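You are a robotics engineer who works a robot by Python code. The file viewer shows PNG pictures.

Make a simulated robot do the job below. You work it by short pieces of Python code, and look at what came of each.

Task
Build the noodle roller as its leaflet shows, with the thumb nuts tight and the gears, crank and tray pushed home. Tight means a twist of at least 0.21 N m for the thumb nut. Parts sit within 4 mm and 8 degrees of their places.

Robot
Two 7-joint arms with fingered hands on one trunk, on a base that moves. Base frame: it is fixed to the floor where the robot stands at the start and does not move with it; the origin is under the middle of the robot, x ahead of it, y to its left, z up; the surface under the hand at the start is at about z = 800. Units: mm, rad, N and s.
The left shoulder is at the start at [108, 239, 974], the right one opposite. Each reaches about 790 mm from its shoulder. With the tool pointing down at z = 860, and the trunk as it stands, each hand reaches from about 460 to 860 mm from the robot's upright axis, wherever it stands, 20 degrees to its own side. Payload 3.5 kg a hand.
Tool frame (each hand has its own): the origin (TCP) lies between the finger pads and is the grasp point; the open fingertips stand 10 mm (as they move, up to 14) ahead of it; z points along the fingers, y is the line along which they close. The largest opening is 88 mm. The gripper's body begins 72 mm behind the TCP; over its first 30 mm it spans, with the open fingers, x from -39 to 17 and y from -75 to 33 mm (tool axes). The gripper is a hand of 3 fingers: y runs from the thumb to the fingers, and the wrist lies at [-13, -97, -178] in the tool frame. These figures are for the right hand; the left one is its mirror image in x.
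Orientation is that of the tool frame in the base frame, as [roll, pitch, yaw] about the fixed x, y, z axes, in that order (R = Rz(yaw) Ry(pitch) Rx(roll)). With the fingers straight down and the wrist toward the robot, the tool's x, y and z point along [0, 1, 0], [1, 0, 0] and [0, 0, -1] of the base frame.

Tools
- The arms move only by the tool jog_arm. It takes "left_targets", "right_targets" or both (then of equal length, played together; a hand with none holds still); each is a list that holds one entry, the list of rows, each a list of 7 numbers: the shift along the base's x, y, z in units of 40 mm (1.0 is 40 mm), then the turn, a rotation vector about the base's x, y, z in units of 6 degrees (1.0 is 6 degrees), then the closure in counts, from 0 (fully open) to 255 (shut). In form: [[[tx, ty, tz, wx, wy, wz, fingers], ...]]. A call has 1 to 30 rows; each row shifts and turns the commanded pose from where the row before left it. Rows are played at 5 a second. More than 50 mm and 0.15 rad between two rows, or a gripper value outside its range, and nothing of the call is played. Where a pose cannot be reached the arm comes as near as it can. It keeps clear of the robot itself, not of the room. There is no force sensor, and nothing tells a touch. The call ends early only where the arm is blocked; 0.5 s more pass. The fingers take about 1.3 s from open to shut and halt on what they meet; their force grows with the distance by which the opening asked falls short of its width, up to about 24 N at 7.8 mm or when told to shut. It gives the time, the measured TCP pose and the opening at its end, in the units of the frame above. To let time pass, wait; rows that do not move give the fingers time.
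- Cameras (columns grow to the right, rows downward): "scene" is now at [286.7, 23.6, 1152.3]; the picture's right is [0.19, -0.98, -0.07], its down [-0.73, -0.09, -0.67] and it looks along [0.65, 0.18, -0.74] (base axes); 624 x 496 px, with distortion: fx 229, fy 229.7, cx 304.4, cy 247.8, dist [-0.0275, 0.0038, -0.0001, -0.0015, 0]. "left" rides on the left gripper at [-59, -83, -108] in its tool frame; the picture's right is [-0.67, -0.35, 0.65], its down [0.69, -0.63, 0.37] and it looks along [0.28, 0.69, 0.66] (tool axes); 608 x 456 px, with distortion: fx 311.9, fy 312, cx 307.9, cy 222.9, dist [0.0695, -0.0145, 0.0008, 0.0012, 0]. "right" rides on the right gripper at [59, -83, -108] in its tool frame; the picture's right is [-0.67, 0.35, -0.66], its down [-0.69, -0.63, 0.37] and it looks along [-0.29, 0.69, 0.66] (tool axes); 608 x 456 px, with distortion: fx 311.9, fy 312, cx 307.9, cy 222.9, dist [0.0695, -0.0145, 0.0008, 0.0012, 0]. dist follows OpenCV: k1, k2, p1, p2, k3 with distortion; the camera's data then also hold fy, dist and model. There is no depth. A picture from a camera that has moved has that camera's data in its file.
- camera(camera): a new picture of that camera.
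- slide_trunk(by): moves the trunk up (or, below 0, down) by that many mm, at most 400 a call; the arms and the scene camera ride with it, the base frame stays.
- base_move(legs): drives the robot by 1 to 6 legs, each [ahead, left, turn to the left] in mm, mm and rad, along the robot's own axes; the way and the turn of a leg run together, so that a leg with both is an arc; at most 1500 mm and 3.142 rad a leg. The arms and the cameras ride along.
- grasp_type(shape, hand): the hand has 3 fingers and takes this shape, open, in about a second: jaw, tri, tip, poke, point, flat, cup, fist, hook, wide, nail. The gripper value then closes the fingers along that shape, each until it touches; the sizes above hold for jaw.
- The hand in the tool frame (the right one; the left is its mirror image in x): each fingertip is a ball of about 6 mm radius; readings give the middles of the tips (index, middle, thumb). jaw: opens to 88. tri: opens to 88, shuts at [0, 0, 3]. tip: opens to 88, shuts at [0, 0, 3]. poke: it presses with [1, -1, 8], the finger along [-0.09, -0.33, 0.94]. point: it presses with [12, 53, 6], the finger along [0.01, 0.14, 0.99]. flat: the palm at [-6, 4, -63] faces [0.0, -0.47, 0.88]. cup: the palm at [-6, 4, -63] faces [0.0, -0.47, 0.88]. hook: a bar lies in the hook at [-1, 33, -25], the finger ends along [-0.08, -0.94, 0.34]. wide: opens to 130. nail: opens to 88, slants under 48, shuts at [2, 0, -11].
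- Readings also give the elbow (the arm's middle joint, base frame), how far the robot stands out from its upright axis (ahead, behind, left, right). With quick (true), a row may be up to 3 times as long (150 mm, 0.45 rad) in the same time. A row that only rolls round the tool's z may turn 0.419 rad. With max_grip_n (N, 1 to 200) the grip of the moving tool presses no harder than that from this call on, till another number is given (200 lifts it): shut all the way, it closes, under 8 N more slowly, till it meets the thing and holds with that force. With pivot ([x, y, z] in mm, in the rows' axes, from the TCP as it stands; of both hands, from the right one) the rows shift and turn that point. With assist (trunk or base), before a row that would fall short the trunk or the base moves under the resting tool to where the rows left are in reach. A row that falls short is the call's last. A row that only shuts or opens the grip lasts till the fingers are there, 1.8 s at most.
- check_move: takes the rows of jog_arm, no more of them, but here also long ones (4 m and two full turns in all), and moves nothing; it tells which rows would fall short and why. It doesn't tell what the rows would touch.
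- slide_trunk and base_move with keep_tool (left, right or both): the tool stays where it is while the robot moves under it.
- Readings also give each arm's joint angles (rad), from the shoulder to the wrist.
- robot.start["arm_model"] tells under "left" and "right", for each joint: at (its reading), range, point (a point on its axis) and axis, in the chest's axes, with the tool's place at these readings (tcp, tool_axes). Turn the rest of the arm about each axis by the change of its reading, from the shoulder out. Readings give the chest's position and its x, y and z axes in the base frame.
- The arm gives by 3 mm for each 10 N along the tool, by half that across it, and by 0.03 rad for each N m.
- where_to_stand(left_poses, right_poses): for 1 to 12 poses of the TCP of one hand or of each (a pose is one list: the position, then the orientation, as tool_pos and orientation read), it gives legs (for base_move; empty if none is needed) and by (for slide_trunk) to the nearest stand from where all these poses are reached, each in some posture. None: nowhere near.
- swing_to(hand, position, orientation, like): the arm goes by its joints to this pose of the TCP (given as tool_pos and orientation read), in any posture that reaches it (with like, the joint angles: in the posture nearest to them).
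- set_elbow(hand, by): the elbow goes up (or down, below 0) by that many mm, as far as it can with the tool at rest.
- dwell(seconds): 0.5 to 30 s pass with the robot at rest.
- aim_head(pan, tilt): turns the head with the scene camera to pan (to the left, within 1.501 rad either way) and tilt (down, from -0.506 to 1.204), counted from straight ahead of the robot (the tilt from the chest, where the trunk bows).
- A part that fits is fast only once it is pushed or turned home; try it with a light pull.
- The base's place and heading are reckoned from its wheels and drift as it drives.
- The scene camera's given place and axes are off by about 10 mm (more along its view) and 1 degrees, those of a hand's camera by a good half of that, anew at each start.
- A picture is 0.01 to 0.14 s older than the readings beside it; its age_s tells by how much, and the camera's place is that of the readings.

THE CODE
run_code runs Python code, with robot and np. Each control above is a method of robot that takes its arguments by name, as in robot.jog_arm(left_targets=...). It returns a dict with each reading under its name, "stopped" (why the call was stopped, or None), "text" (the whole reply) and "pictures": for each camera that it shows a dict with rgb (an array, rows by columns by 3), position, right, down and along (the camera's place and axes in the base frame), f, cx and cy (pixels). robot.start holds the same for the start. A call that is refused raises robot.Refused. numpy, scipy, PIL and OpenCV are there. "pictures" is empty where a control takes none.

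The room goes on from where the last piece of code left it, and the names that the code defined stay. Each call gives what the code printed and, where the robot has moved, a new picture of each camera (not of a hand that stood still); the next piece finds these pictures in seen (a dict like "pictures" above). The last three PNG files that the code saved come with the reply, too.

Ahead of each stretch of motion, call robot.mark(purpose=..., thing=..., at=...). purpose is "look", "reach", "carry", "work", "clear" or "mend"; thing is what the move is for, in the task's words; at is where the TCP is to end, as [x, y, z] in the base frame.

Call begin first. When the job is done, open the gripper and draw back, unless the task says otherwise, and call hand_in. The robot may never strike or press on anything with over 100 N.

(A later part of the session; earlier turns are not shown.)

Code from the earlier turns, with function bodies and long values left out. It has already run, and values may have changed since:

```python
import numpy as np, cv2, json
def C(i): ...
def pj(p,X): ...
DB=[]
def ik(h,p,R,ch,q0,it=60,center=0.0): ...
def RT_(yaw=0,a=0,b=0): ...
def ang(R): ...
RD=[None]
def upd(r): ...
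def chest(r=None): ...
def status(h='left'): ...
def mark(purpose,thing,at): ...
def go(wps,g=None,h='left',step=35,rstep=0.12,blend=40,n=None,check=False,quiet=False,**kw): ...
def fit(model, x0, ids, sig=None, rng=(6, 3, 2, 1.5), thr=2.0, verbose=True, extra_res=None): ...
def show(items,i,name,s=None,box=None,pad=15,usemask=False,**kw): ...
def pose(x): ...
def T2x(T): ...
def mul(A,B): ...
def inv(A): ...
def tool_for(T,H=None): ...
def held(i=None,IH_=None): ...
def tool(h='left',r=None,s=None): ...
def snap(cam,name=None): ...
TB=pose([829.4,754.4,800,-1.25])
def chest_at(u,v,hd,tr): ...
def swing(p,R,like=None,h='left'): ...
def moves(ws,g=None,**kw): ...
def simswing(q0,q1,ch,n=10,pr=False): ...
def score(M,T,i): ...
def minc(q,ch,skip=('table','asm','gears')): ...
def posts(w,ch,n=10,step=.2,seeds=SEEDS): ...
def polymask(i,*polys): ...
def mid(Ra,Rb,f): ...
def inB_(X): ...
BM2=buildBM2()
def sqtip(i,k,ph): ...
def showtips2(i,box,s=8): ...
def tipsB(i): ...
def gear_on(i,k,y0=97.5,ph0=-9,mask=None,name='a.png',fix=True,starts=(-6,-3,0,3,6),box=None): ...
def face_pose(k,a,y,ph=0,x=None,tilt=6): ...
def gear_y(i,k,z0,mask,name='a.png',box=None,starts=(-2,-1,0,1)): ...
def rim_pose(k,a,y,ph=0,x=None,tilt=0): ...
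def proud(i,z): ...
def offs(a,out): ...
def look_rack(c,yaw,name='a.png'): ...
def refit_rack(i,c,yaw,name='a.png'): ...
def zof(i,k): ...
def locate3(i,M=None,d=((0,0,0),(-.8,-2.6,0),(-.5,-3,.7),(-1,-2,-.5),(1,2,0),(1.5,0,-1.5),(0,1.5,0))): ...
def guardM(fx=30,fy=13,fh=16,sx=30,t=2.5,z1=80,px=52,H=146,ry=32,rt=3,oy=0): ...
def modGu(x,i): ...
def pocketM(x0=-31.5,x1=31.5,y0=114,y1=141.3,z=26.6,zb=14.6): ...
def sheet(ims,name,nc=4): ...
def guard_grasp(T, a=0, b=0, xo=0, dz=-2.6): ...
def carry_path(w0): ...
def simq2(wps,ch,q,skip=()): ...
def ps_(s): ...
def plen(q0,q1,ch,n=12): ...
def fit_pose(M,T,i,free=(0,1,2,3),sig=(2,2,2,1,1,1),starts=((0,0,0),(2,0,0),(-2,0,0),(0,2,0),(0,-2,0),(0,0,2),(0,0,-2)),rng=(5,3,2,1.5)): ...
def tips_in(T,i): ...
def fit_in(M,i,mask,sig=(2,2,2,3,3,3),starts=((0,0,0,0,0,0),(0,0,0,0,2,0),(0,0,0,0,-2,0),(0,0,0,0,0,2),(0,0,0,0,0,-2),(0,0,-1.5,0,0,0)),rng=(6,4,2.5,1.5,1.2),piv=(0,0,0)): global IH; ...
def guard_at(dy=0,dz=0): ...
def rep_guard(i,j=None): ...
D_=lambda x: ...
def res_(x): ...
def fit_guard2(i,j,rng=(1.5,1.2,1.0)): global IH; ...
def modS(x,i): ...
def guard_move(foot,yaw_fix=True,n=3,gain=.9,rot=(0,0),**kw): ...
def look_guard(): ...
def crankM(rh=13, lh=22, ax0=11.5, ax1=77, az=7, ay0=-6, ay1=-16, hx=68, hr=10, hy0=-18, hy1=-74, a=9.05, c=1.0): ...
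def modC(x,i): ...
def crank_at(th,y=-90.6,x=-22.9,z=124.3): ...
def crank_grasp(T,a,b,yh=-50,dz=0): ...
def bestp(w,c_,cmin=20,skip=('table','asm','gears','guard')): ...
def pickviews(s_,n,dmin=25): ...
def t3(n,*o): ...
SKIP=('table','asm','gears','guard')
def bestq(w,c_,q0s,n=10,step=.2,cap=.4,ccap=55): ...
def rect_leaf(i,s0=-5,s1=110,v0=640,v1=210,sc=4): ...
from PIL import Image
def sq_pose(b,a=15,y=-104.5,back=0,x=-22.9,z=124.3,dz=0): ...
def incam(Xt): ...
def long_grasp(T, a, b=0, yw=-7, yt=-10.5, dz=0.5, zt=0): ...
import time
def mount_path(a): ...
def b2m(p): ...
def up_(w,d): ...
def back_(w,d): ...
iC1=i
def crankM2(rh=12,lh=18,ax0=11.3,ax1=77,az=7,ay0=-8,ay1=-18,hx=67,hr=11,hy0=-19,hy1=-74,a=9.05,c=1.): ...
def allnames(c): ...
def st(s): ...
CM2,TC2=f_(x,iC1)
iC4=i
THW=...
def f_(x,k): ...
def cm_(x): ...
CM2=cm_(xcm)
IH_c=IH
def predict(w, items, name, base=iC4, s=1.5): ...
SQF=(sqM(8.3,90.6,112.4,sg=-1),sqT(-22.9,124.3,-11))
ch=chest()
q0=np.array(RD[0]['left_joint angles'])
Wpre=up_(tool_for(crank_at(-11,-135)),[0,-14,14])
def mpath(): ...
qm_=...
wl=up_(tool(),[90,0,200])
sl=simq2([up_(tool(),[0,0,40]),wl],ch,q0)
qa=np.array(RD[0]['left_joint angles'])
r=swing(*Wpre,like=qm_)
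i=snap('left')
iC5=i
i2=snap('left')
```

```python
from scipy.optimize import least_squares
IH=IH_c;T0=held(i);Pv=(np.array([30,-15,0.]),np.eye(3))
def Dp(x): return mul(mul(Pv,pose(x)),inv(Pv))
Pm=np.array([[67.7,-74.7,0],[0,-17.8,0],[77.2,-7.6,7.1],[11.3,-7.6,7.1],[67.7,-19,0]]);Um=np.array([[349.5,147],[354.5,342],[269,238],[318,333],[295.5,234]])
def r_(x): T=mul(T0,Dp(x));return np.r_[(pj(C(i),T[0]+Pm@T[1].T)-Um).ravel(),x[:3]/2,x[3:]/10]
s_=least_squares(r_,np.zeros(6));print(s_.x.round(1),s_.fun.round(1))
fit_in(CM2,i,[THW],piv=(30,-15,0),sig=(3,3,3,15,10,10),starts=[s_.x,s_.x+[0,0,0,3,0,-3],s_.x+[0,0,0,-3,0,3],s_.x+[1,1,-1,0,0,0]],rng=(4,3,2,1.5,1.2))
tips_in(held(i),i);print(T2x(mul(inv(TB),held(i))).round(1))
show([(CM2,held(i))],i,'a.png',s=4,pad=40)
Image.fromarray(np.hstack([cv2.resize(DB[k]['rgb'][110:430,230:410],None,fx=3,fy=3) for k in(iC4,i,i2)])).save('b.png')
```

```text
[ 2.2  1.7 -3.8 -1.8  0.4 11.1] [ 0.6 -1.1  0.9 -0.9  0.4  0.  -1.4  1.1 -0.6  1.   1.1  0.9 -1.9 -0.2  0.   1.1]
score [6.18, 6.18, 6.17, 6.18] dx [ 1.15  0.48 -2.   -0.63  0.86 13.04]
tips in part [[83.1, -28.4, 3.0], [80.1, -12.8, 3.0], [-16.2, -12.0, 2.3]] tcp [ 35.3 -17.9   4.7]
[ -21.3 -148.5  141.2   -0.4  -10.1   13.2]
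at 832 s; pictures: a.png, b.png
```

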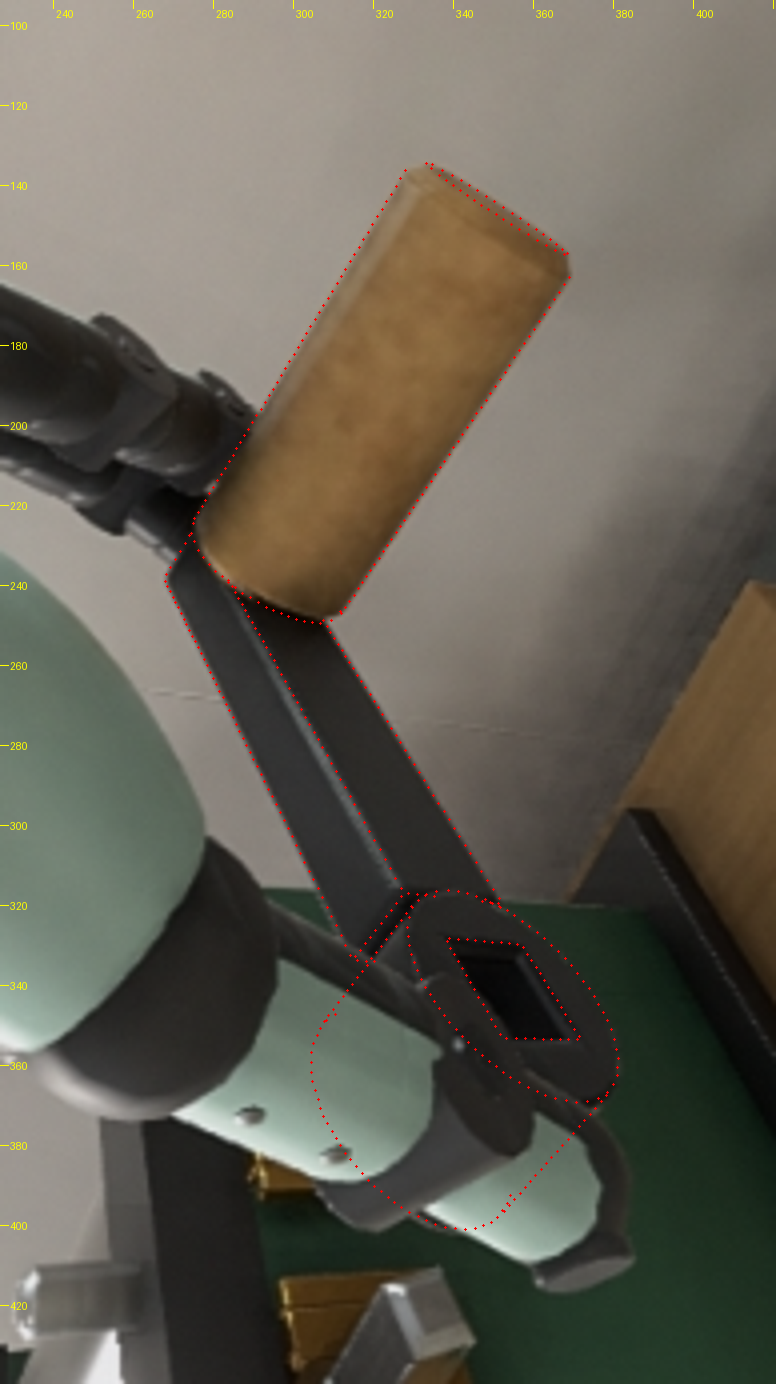

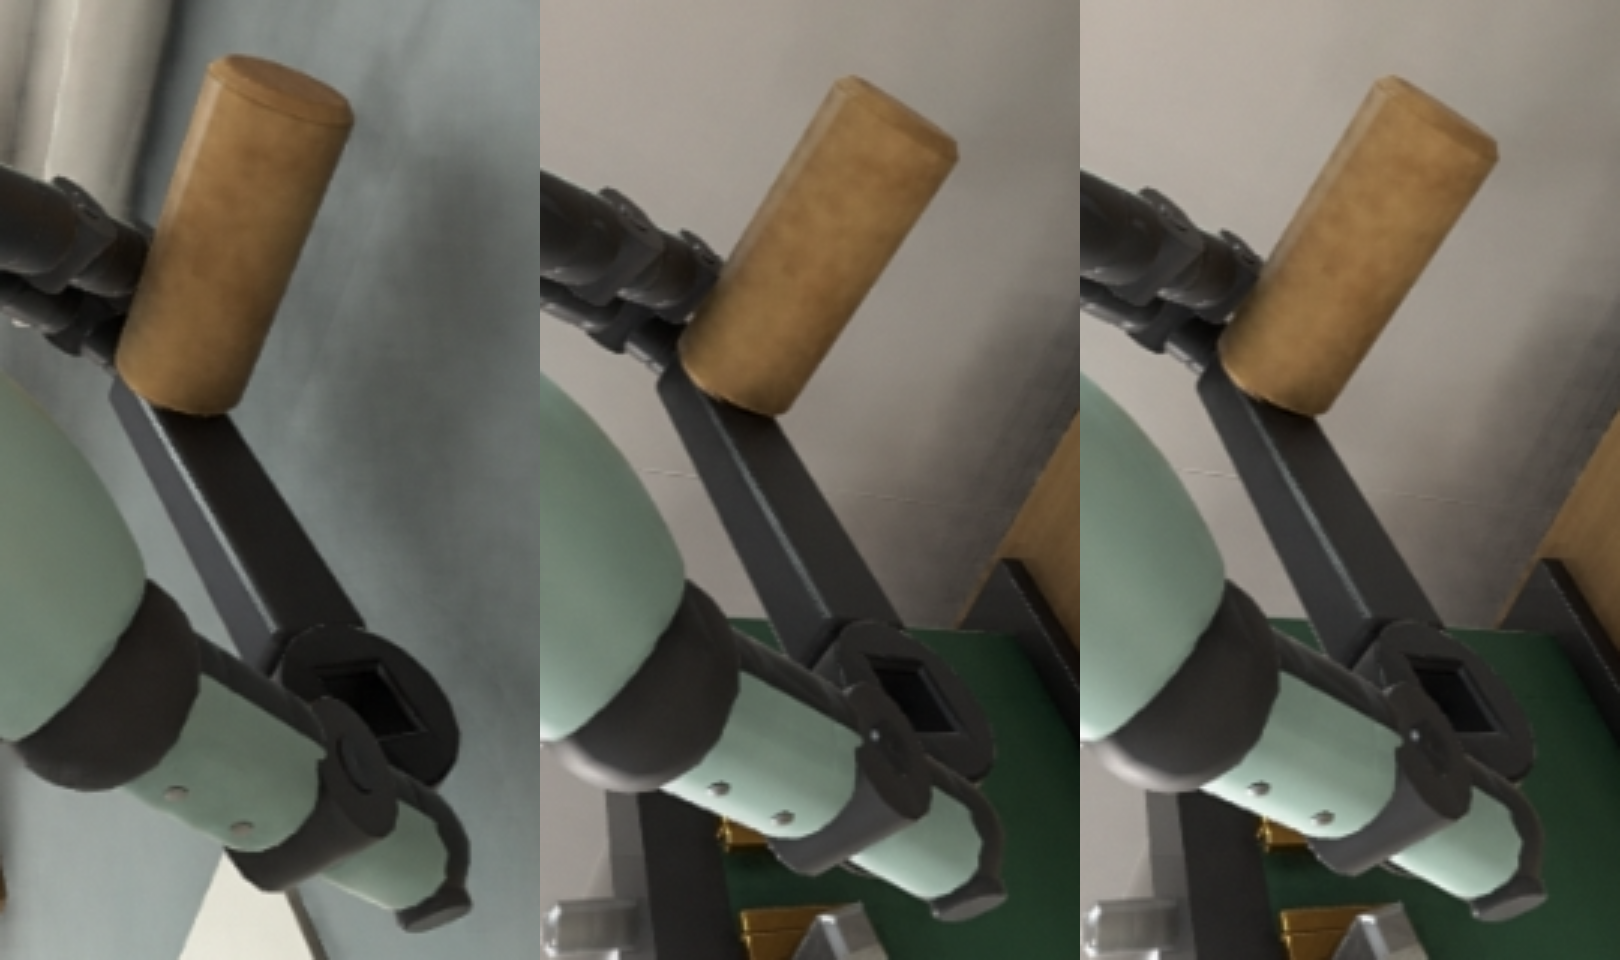

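```python
THW=[(0,150),(190,142),(255,170),(290,192),(275,215),(268,234),(245,235),(282,300),(298,318),(335,336),(348,342),(367,366),(386,380),(388,412),(362,420),(305,402),(250,372),(215,360),(135,303),(0,456)]
def maskC(i,T=None):
    polymask(i,THW);m=DB[i]['mask'];T=T or held(i)
    for Pp in([np.array([[a,b,c] for a in(11,77.5) for b in(-7.6,-17.5) for c in(-7.2,7.2)]),np.array([[12*np.cos(t),y,12*np.sin(t)] for t in np.linspace(0,6.28,24) for y in(0,-18)]),np.array([[67.7+12*np.cos(t),y,12*np.sin(t)] for t in np.linspace(0,6.28,24) for y in(-19,-75)])]):
        H=cv2.convexHull(pj(C(i),T[0]+Pp@T[1].T).astype(np.int32));cv2.fillPoly(m,[H],255);cv2.polylines(m,[H],True,255,6)
maskC(i);locate3(i,d=((0,0,0),(2,0,0),(-2,0,0),(0,3,0),(0,-3,0),(0,0,2),(0,0,-2),(3,3,0),(-3,-3,0)))
print(T2x(mul(inv(TB),held(i))).round(1))
show([(BM2,TB),SQF],i,'a.png',s=3,box=(160,220,608,456),usemask=True)
```

```text
locate2 [(4.12, [0.42, 3.33, 2.22, 0.07, -0.03, 0.01]), (4.1, [0.05, 2.82, 3.25, 0.08, -0.06, -0.07]), (4.09, [0.04, 2.77, 3.33, 0.07, -0.05, -0.07])]
[ -21.1 -144.9  139.6   -0.4  -10.1   13.2]
at 832 s; pictures: a.png
```

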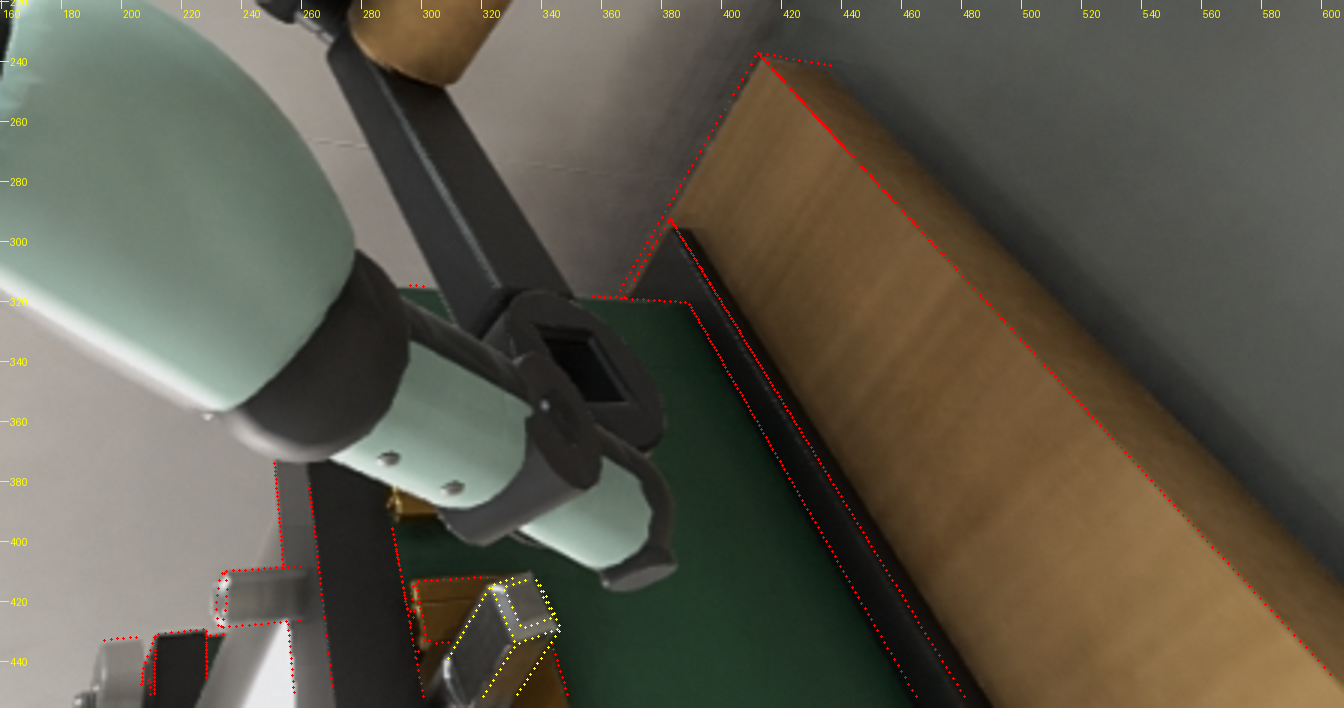

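```python
def toB(M,T):
    # model M at pose T expressed in the base model's frame
    D=mul(inv(TB),T);return [D[0]+np.array(e)@D[1].T for e in M['E']]
def relfit(i,sig=(3,3,3,.5,.5,.5),starts=((0,0,0),(1,0,0),(-1,0,0),(0,1.5,0),(0,-1.5,0),(0,0,1),(0,0,-1),(-1,-1,1),(1,1,-1)),M=None,piv=(-23,-110,124),rng=(3,2,1.5,1.2)):
    M=M or BM2;Pv=(np.array(piv,float),np.eye(3));D=lambda x:mul(TB,mul(mul(Pv,pose(x)),inv(Pv)));out=[]
    for d in starts:
        x=fit(lambda x,k:(M,D(x)),np.r_[d,0,0,0],[i],rng=rng,verbose=False,extra_res=lambda x:x/np.array(sig));out.append((score(M,D(x),i),x))
    out.sort(key=lambda a:-a[0])
    for s_,x in out[:4]: print(round(s_,2),x.round(2))
    return D(out[0][1])
Tb=relfit(i)
for k in ('E','cyl','box','occ'): print(k,len(BM2[k]))
Dq=mul(Tb,inv(TB));show([(BM2,Tb),(SQF[0],mul(Dq,SQF[1]))],i,'a.png',s=4,box=(180,225,520,456),usemask=True)
Tq=fit_pose(SQF[0],mul(Dq,SQF[1]),i,free=(0,1,2,4),sig=(1,1,1,1,5,1),starts=((0,0,0),(0,1,0),(0,-1,0)),rng=(2,1.5,1))
print(T2x(mul(inv(Tb),Tq)).round(2))
```

```text
4.25 [ 0.13 -0.46  0.29  0.3   0.56  0.22]
4.24 [ 0.23 -0.48  0.3   0.32  0.59  0.23]
4.24 [ 0.23 -0.48  0.3   0.32  0.59  0.23]
4.24 [ 0.22 -0.49  0.3   0.32  0.59  0.23]
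E 452
cyl 10
box 48
occ 4
fit [ 0.07  0.12  0.39 -0.41] [6.19, 6.19, 6.19]
[-22.91   0.12 124.69  -0.   -11.41  -0.  ]
at 832 s; pictures: a.png
```

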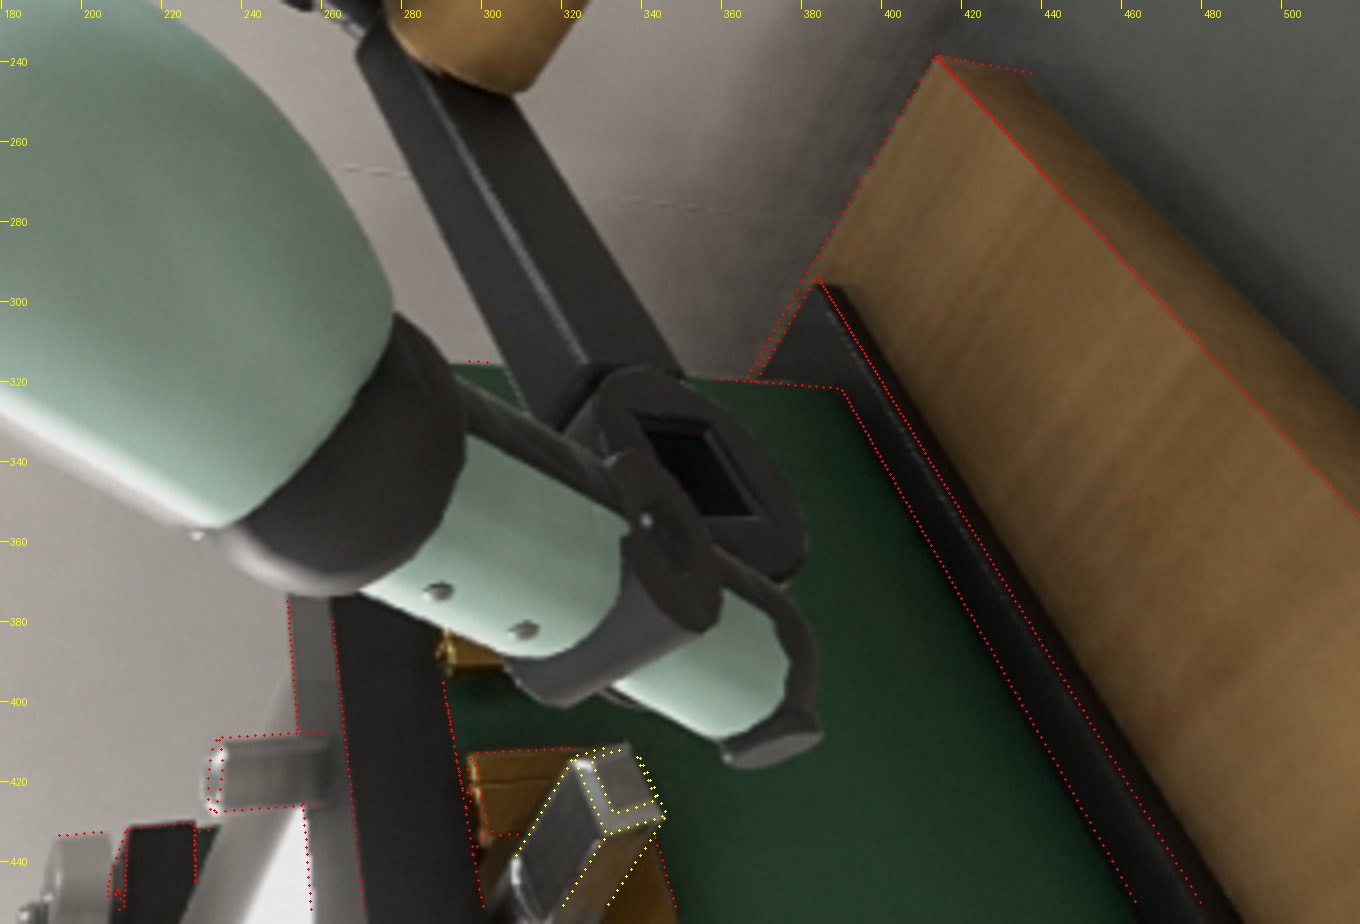

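```python
ch=chest();q0=np.array(RD[0]['left_joint angles']);IH_c5=IH
for extra_ in(0,6,12):
    IH=mul(IH_c5,Dp([0,0,0,0,0,extra_]));W=mpath();s=simq2(W,ch,q0);print(ang(W[0][1]).round(1),ps_(s));print(np.array(s['Q'])[::3].round(2).tolist())
IH=IH_c5
```

```text
[ -5.1  10.8 -12.3] err 157.8 mar 0.02 j1 tv 4.0 {'leaf': 57, 'wall': 37, 'sill': 14, 'asm': -10} q [-1.13, 2.04, 0.03, 0.88, -0.9, 0.95, 2.69] elb [595.0, 569.0, 1305.0]
[[0.96, 2.12, -1.9, 1.91, 0.31, -0.71, 2.04], [1.05, 2.12, -2.07, 1.81, -0.1, -0.48, 2.4], [1.14, 2.13, -2.19, 1.7, -0.38, -0.34, 2.61], [0.72, 2.07, -1.8, 1.61, -0.03, -0.09, 2.24], [-0.58, 2.09, -0.64, 1.44, 0.06, 0.17, 2.24], [-1.13, 2.08, -0.08, 1.22, -0.37, 0.48, 2.52], [-1.13, 2.13, -0.13, 1.12, -0.44, 0.62, 2.57], [-1.13, 2.13, -0.15, 1.14, -0.44, 0.76, 2.47], [-1.13, 2.04, 0.03, 0.88, -0.9, 0.95, 2.69]]
[ -6.1   4.9 -12.7] err 0.0 mar 0.03 j3 tv 3.0 {'leaf': 46, 'wall': 44, 'sill': 26, 'table': 53, 'asm': -17} q [0.77, 1.37, -2.45, 0.23, -0.3, 1.61, 2.03] elb [636.0, 528.0, 1161.0]
[[0.97, 2.12, -1.9, 1.91, 0.31, -0.71, 2.03], [1.06, 2.14, -2.06, 1.82, -0.09, -0.47, 2.37], [1.35, 2.17, -2.37, 1.69, -0.64, -0.31, 2.83], [1.42, 2.16, -2.4, 1.58, -0.81, -0.08, 2.89], [1.45, 2.09, -2.4, 1.46, -0.84, 0.21, 2.81], [1.5, 1.98, -2.48, 1.29, -0.74, 0.48, 2.65], [1.42, 1.81, -2.53, 1.1, -0.55, 0.74, 2.45], [1.21, 1.68, -2.5, 0.87, -0.38, 0.98, 2.25], [0.92, 1.46, -2.48, 0.45, -0.32, 1.43, 2.09]]
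[ -7.3  -1.  -13.3] err 35.4 mar 0.02 j4 tv 6.9 {'leaf': 12, 'wall': 51, 'sill': 25, 'table': 35, 'asm': -17} q [0.59, 1.33, -1.56, 0.05, -1.02, 1.78, 2.02] elb [632.0, 526.0, 1139.0]
[[0.97, 2.12, -1.9, 1.91, 0.32, -0.71, 2.03], [1.05, 2.14, -2.04, 1.83, -0.06, -0.47, 2.34], [1.43, 2.19, -2.4, 1.71, -0.67, -0.27, 2.83], [1.71, 2.32, -2.55, 1.6, -1.05, -0.06, 2.98], [1.09, 2.07, -2.2, 1.49, 0.89, 0.24, 1.21], [0.62, 2.0, -1.75, 1.37, 0.1, 0.37, 2.04], [0.55, 1.91, -1.63, 1.19, -0.38, 0.64, 2.38], [0.59, 1.8, -1.62, 0.97, -0.62, 0.95, 2.42], [0.59, 1.65, -1.65, 0.67, -0.71, 1.26, 2.29], [0.59, 1.33, -1.56, 0.05, -1.02, 1.78, 2.02]]
at 832 s; pictures: none, as the robot has not moved
```

```python
def evalstand(S,extras=(0,6),t1=30,pr=False):
    global IH
    c_=chest_at(*S);Ws=[]
    for e_ in extras:
        IH=mul(IH_c5,Dp([0,0,0,0,0,e_]));Ws.append([tool_for(crank_at(-11,y)) for y in(-121,-104)]+[tool_for(crank_at(t,-104)) for t in(0,12,24,t1)]+[tool_for(crank_at(t1,-88.5))])
    IH=IH_c5;best=None
    for b in posts(Ws[0][0],c_,n=8,step=.3,seeds=[[.96,2.1,-1.9,1.9,.3,-.7,2.0],[.5,1.5,-.8,1.7,.8,-1.2,1.3]]):
        if b[2]<.2 or minc(b[0],c_,SKIP)<20: continue
        ss=[simq2(W,c_,b[0],skip=('table','asm','gears')) for W in Ws]
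        if max(s['err'] for s in ss)>1: continue
        q6=min(np.abs(np.array(s['Q'])[:,5]).min() for s in ss);cl=min(min(list(s['cl'].values())+[50]) for s in ss);mar=min(s['mar'] for s in ss)
        sc=min(q6/.6,cl/35,mar/.3)
        if best is None or sc>best[0]: best=(round(sc,2),S,b[0].round(2).tolist(),b[1].round().tolist(),round(q6,2),cl,mar,ss[0]['tv'])
    return best
t0=time.time();out=[]
for S in [(171.3,252,-44.6,tr) for tr in(-289,-229,-169,-129)]+[(u,v,hd,tr) for u in(170,) for v in(252,340,430) for hd in(-15,-30,-45) for tr in(-289,-200)]:
    b=evalstand(S);print(b or (S,None))
    if time.time()-t0>100: break
```

```text
(np.float64(0.03), (171.3, 252, -44.6, -289), [0.94, 2.11, -2.02, 1.75, -0.37, -0.43, 2.68], [542.0, 612.0, 1326.0], np.float64(0.02), 50, 0.02, np.float64(2.9))
(np.float64(0.0), (171.3, 252, -44.6, -229), [0.91, 2.32, -1.87, 1.84, -0.38, -0.27, 2.6], [514.0, 601.0, 1304.0], np.float64(0.0), 44, 0.17, np.float64(1.3))
((171.3, 252, -44.6, -169), None)
((171.3, 252, -44.6, -129), None)
((170, 252, -15, -289), None)
(0.69, (170, 252, -15, -200), [1.75, 1.74, -1.96, 1.73, 1.01, -0.59, 1.18], [461.0, 706.0, 1210.0], np.float64(0.43), 24, 0.28, np.float64(1.5))
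(np.float64(0.44), (170, 252, -30, -289), [-0.24, 1.71, -0.27, 1.64, 0.69, -0.53, 1.38], [477.0, 698.0, 1242.0], np.float64(0.26), 34, 0.73, np.float64(1.7))
(0.6, (170, 252, -30, -200), [1.78, 2.2, -2.09, 1.84, 1.0, -0.55, 1.05], [453.0, 689.0, 1206.0], np.float64(0.37), 21, 0.33, np.float64(1.4))
(np.float64(0.02), (170, 252, -45, -289), [0.95, 2.11, -2.04, 1.74, -0.38, -0.42, 2.7], [542.0, 610.0, 1326.0], np.float64(0.01), 50, 0.02, np.float64(2.5))
((170, 252, -45, -200), None)
(np.float64(0.98), (170, 340, -15, -289), [1.2, 1.37, -1.55, 1.61, 0.75, -0.81, 1.52], [501.0, 761.0, 1226.0], np.float64(0.59), 36, 0.55, np.float64(1.6))
(0.94, (170, 340, -15, -200), [1.81, 1.6, -1.96, 1.84, 0.96, -0.83, 1.49], [497.0, 767.0, 1214.0], np.float64(0.64), 33, 0.43, np.float64(1.4))
(np.float64(1.02), (170, 340, -30, -289), [0.16, 1.64, -0.55, 1.79, 0.72, -0.86, 1.51], [503.0, 770.0, 1219.0], np.float64(0.61), 36, 0.73, np.float64(1.3))
(0.94, (170, 340, -30, -200), [1.54, 2.05, -1.81, 2.01, 0.89, -0.79, 1.47], [493.0, 757.0, 1218.0], np.float64(0.58), 33, 0.47, np.float64(1.4))
(np.float64(0.38), (170, 340, -45, -289), [1.46, 2.12, -2.3, 1.91, 0.25, -0.64, 2.08], [542.0, 706.0, 1306.0], np.float64(0.23), 50, 0.19, np.float64(2.2))
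((170, 340, -45, -200), None)
(1.23, (170, 430, -15, -289), [1.25, 1.19, -1.51, 1.63, 0.82, -1.05, 1.65], [534.0, 808.0, 1210.0], np.float64(0.84), 43, 0.72, np.float64(1.3))
(1.31, (170, 430, -15, -200), [1.86, 1.39, -1.95, 1.86, 1.01, -1.05, 1.72], [541.0, 810.0, 1217.0], np.float64(0.84), 46, 0.52, np.float64(1.3))
(np.float64(1.42), (170, 430, -30, -289), [0.79, 1.56, -1.15, 1.87, 0.76, -1.1, 1.75], [552.0, 816.0, 1221.0], np.float64(0.85), 50, 0.65, np.float64(1.2))
(1.34, (170, 430, -30, -200), [1.82, 1.85, -2.01, 2.07, 0.94, -1.08, 1.71], [544.0, 814.0, 1214.0], np.float64(0.87), 47, 0.44, np.float64(1.3))
(np.float64(0.94), (170, 430, -45, -289), [1.48, 1.95, -2.21, 2.01, 0.49, -0.93, 2.13], [583.0, 763.0, 1300.0], np.float64(0.57), 50, 0.34, np.float64(1.8))
(0.77, (170, 430, -45, -200), [1.09, 2.28, -1.55, 2.19, 0.78, -0.84, 1.83], [537.0, 767.0, 1262.0], np.float64(0.49), 50, 0.23, np.float64(1.5))
at 832 s; pictures: none, as the robot has not moved
```

```python
r=upd(robot.dwell(seconds=0.5));print(r['time_s'],r['left_width'],r['left_fingertips'])
i=snap('left');IH=IH_c5;fit_in(CM2,i,[THW],piv=(30,-15,0),sig=(3,3,3,5,5,10),starts=[(0,0,0,0,0,0),(0,0,0,0,0,3)],rng=(4,3,2,1.5,1.2));tips_in(held(i),i)
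```

```text
832.2 80.3 [[-4.6, 46.5, 3.2], [9.8, 45.2, 4.0], [-0.9, -50.7, 0.9]]
score [4.95, 6.16] dx [-0.54  0.62 -0.84  0.89 -0.07  9.55]
tips in part [[81.5, -27.5, 4.6], [81.9, -13.1, 3.9], [-14.6, -12.7, 3.3]] tcp [ 35.7 -17.6   6.1]
at 832 s; pictures: scene
```

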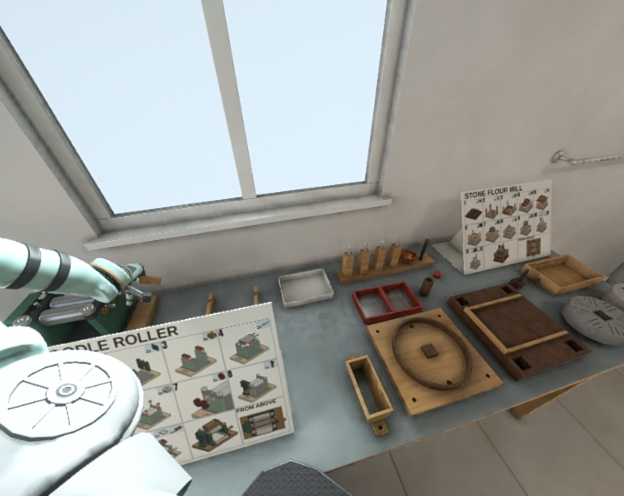

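```python
iC6=i;IH_c6=IH
def unwrap(i,T,sc=6):
    th=np.radians(np.arange(60,300,.5));ys=np.arange(-22,-73,-1/sc);Tt,Y=np.meshgrid(th,ys)
    P=np.stack([67.7+11.95*np.cos(Tt),Y,11.95*np.sin(Tt)],-1).reshape(-1,3);X=T[0]+P@T[1].T
    N=np.stack([np.cos(Tt),0*Y,np.sin(Tt)],-1).reshape(-1,3)@T[1].T;vis=((C(i)['position']-X)*N).sum(1)/np.linalg.norm(C(i)['position']-X,axis=1)>.15
    U=pj(C(i),X).astype(np.float32).reshape(*Tt.shape,2);g=cv2.remap(DB[i]['rgb'].astype(np.float32).mean(2),U[...,0],U[...,1],cv2.INTER_CUBIC)
    g=g/np.maximum(g.mean(0,keepdims=True),1);g=g/cv2.GaussianBlur(g,(0,0),40);return np.where(vis.reshape(Tt.shape),np.clip(128+(g-1)*1500,0,255),0).astype(np.uint8)
ims=[unwrap(iC1,TC2),unwrap(iC4,held(iC4,IH_c)),unwrap(iC5,held(iC5,IH_c5)),unwrap(iC6,held(iC6,IH_c6))]
Image.fromarray(np.vstack(ims)).save('a.png');show([(CM2,held(iC6))],iC6,'b.png',s=4,pad=40)
```

```text
at 832 s; pictures: a.png, b.png
```

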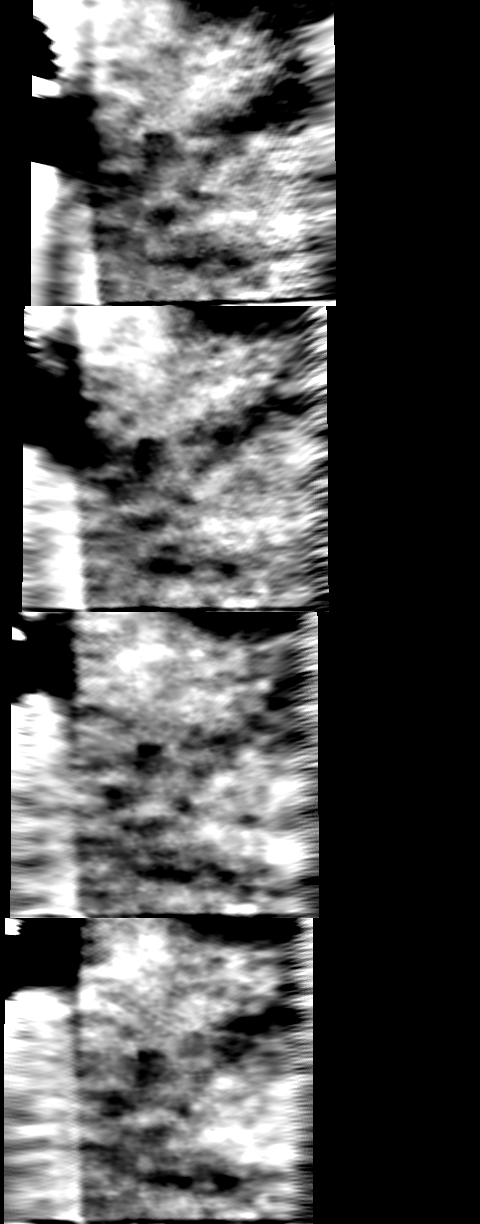

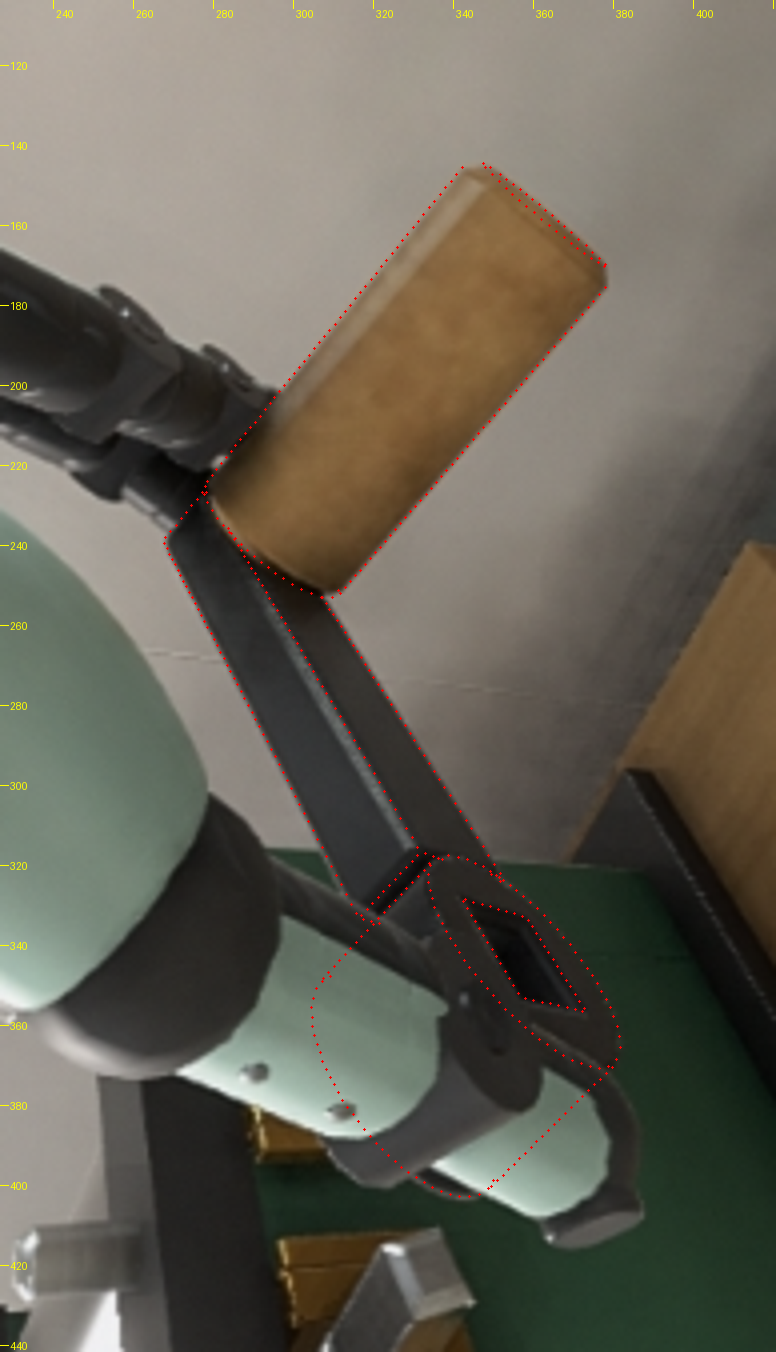

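```python
print([ (np.round(lo,1).tolist(),np.round(hi,1).tolist()) for lo,hi in BM2['box'][:3]])
print(T2x(held(iC6)).round(1))
# tool pose from readings only, corrected by the last base fix
DB[iC6]['mask']=None
maskC(iC6);locate3(iC6);Tn=held(iC6);print(T2x(Tn).round(1),T2x(mul(inv(TB),Tn)).round(1));status()
ch=chest();q0=np.array(RD[0]['left_joint angles']);t_,R_=tool()
def land(u,v,roll,pitch=0,z=813): return tool_for(pose([u,v,z,-1.25,pitch,roll]))
for u,v in((805,555),(825,555),(845,555),(825,535)):
  for roll in(22,12):
    wl=land(u,v,roll);W=[(t_+(wl[0]-t_)*np.array(f),mid(R_,wl[1],g)) for f,g in(((.5,.65,.2),.45),((.9,1,.55),.9),((1,1,.8),1),((1,1,1),1))]
    print(u,v,roll,wl[0].round(),ang(wl[1]).round(),ps_(simq2(W,ch,q0)))
```

```text
[([-94.6, -150.0, 0.0], [95.0, 150.4, 26.6]), ([-86.5, -95.3, 26.6], [86.6, 95.3, 31.8]), ([-64.6, -84.8, 31.8], [64.6, -65.2, 108.0])]
[803.9 606.  942.6  -0.8 -10.4  22.6]
locate2 [(4.15, [0.54, 3.39, 2.05, 0.08, -0.04, 0.03]), (4.15, [0.53, 3.38, 2.05, 0.07, -0.04, 0.04]), (4.14, [0.13, 2.83, 3.16, 0.08, -0.07, -0.08])]
[803.9 609.5 940.9  -0.9 -10.4  22.6] [ -22.3 -145.4  140.9    0.4  -10.4   22.6]
left tcp [839.01 590.37 946.19] ang [ -3.56  23.71 -10.7 ] w 80.3 q [0.963, 2.114, -1.881, 1.922, 0.361, -0.75, 2.0] elb [ 549.  608. 1330.] rob [171.27 252.06 -44.63] tr [-289.0, 166.0] t 832.2  
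805 555 22 [840. 536. 812.] [-8. 22.  0.] err 0.0 mar 0.47 j2 tv 0.5 {'leaf': 53, 'sill': 57, 'table': -2} q [0.85, 1.67, -1.89, 1.62, 0.47, -0.72, 2.04] elb [624.0, 558.0, 1238.0]
805 555 12 [840. 536. 815.] [-8. 12. -1.] err 0.1 mar 0.47 j2 tv 0.5 {'leaf': 53, 'sill': 56, 'table': 3} q [0.81, 1.72, -1.89, 1.6, 0.2, -0.5, 2.28] elb [616.0, 568.0, 1247.0]
825 555 22 [860. 536. 812.] [-8. 22.  0.] err 0.0 mar 0.47 j2 tv 0.5 {'wall': 41, 'sill': 55, 'table': -2} q [0.85, 1.64, -1.87, 1.53, 0.52, -0.66, 1.96] elb [628.0, 553.0, 1232.0]
825 555 12 [860. 536. 815.] [-8. 12. -1.] err 0.0 mar 0.47 j2 tv 0.5 {'wall': 41, 'sill': 55, 'table': 3} q [0.8, 1.69, -1.85, 1.51, 0.26, -0.44, 2.18] elb [620.0, 564.0, 1239.0]
845 555 22 [880. 536. 812.] [-8. 22.  0.] err 0.0 mar 0.47 j2 tv 0.6 {'wall': 21, 'sill': 54, 'table': -2} q [0.85, 1.6, -1.86, 1.44, 0.58, -0.6, 1.87] elb [632.0, 546.0, 1225.0]
845 555 12 [880. 536. 815.] [-8. 12. -1.] err 0.0 mar 0.47 j2 tv 0.6 {'wall': 21, 'sill': 54, 'table': 3} q [0.79, 1.65, -1.82, 1.41, 0.35, -0.38, 2.06] elb [625.0, 558.0, 1231.0]
825 535 22 [860. 516. 812.] [-8. 22.  0.] err 0.0 mar 0.47 j2 tv 0.5 {'wall': 41, 'sill': 55, 'table': -2} q [0.87, 1.62, -1.85, 1.55, 0.58, -0.72, 1.94] elb [631.0, 548.0, 1230.0]
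825 535 12 [860. 516. 815.] [-8. 12. -1.] err 0.0 mar 0.47 j2 tv 0.5 {'wall': 41, 'sill': 55, 'table': 3} q [0.83, 1.67, -1.84, 1.54, 0.35, -0.49, 2.12] elb [624.0, 559.0, 1238.0]
at 832 s; pictures: none, as the robot has not moved
```

```python
wl=(np.array([845,538,817.]),RT_(-7,24,0));print(ang(wl[1]))
W=[(t_+(wl[0]-t_)*np.array(f),mid(R_,wl[1],g)) for f,g in(((.5,.6,.24),.4),((.9,.95,.6),.8),((1,1,.84),1),((1,1,.95),1),((1,1,1),1))]
mark('mend','crank',wl[0])
r=moves(W,max_grip_n=10);status();print(r['left_fingertips'])
i=snap('left')
```

```text
[-7. 24. -0.]
left tcp [845.06 532.75 818.6 ] ang [-7.03 23.78 -0.15] w 80.5 q [0.846, 1.688, -1.855, 1.649, 0.525, -0.785, 2.016] elb [ 626.  557. 1239.] rob [171.29 252.15 -44.63] tr [-289.0, 166.0] t 833.5  
[[-4.7, 48.5, 2.0], [9.8, 45.2, 4.0], [-0.7, -51.3, 0.5]]
at 834 s; pictures: scene, left
```

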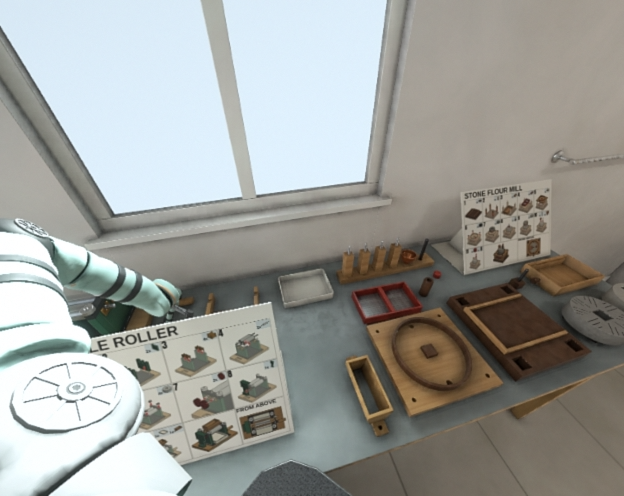

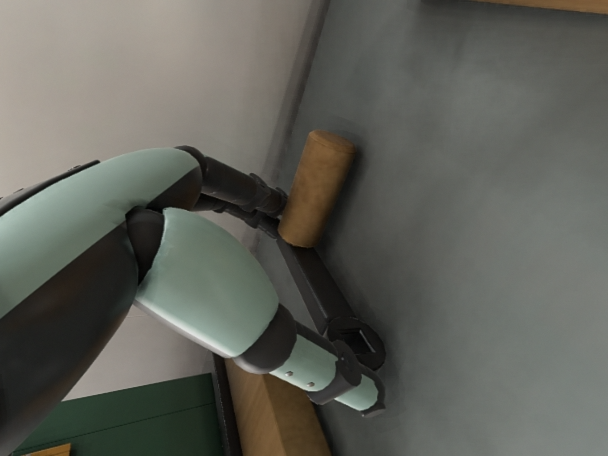

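```python
iC7=i;IH=IH_c
fit_in(CM2,i,[THW],piv=(30,-15,0),sig=(3,3,3,5,5,10),starts=[(1,0,-3,0,0,3),(1,0,-4,0,0,5),(1,1,-2,0,0,6),(0,0,-3,0,1,2)],rng=(5,3,2,1.5,1.2));tips_in(held(i),i)
Tn=held(i);print(T2x(Tn).round(1),(Tn[0]+Tn[1]@[67.7,-73,0]).round(1))
show([(CM2,Tn)],i,'a.png',s=4,pad=40)
```

```text
score [3.95, 3.95, 3.95, 3.94] dx [ 1.13  0.26 -4.09 -0.78  2.79 -0.93]
tips in part [[83.0, -27.3, 3.8], [81.1, -12.9, 7.7], [-16.0, -13.8, 4.0]] tcp [ 35.  -18.7   6.2]
[809.5 553.1 813.4  -1.2   1.4   0.1] [875.7 478.7 811.6]
at 834 s; pictures: a.png
```

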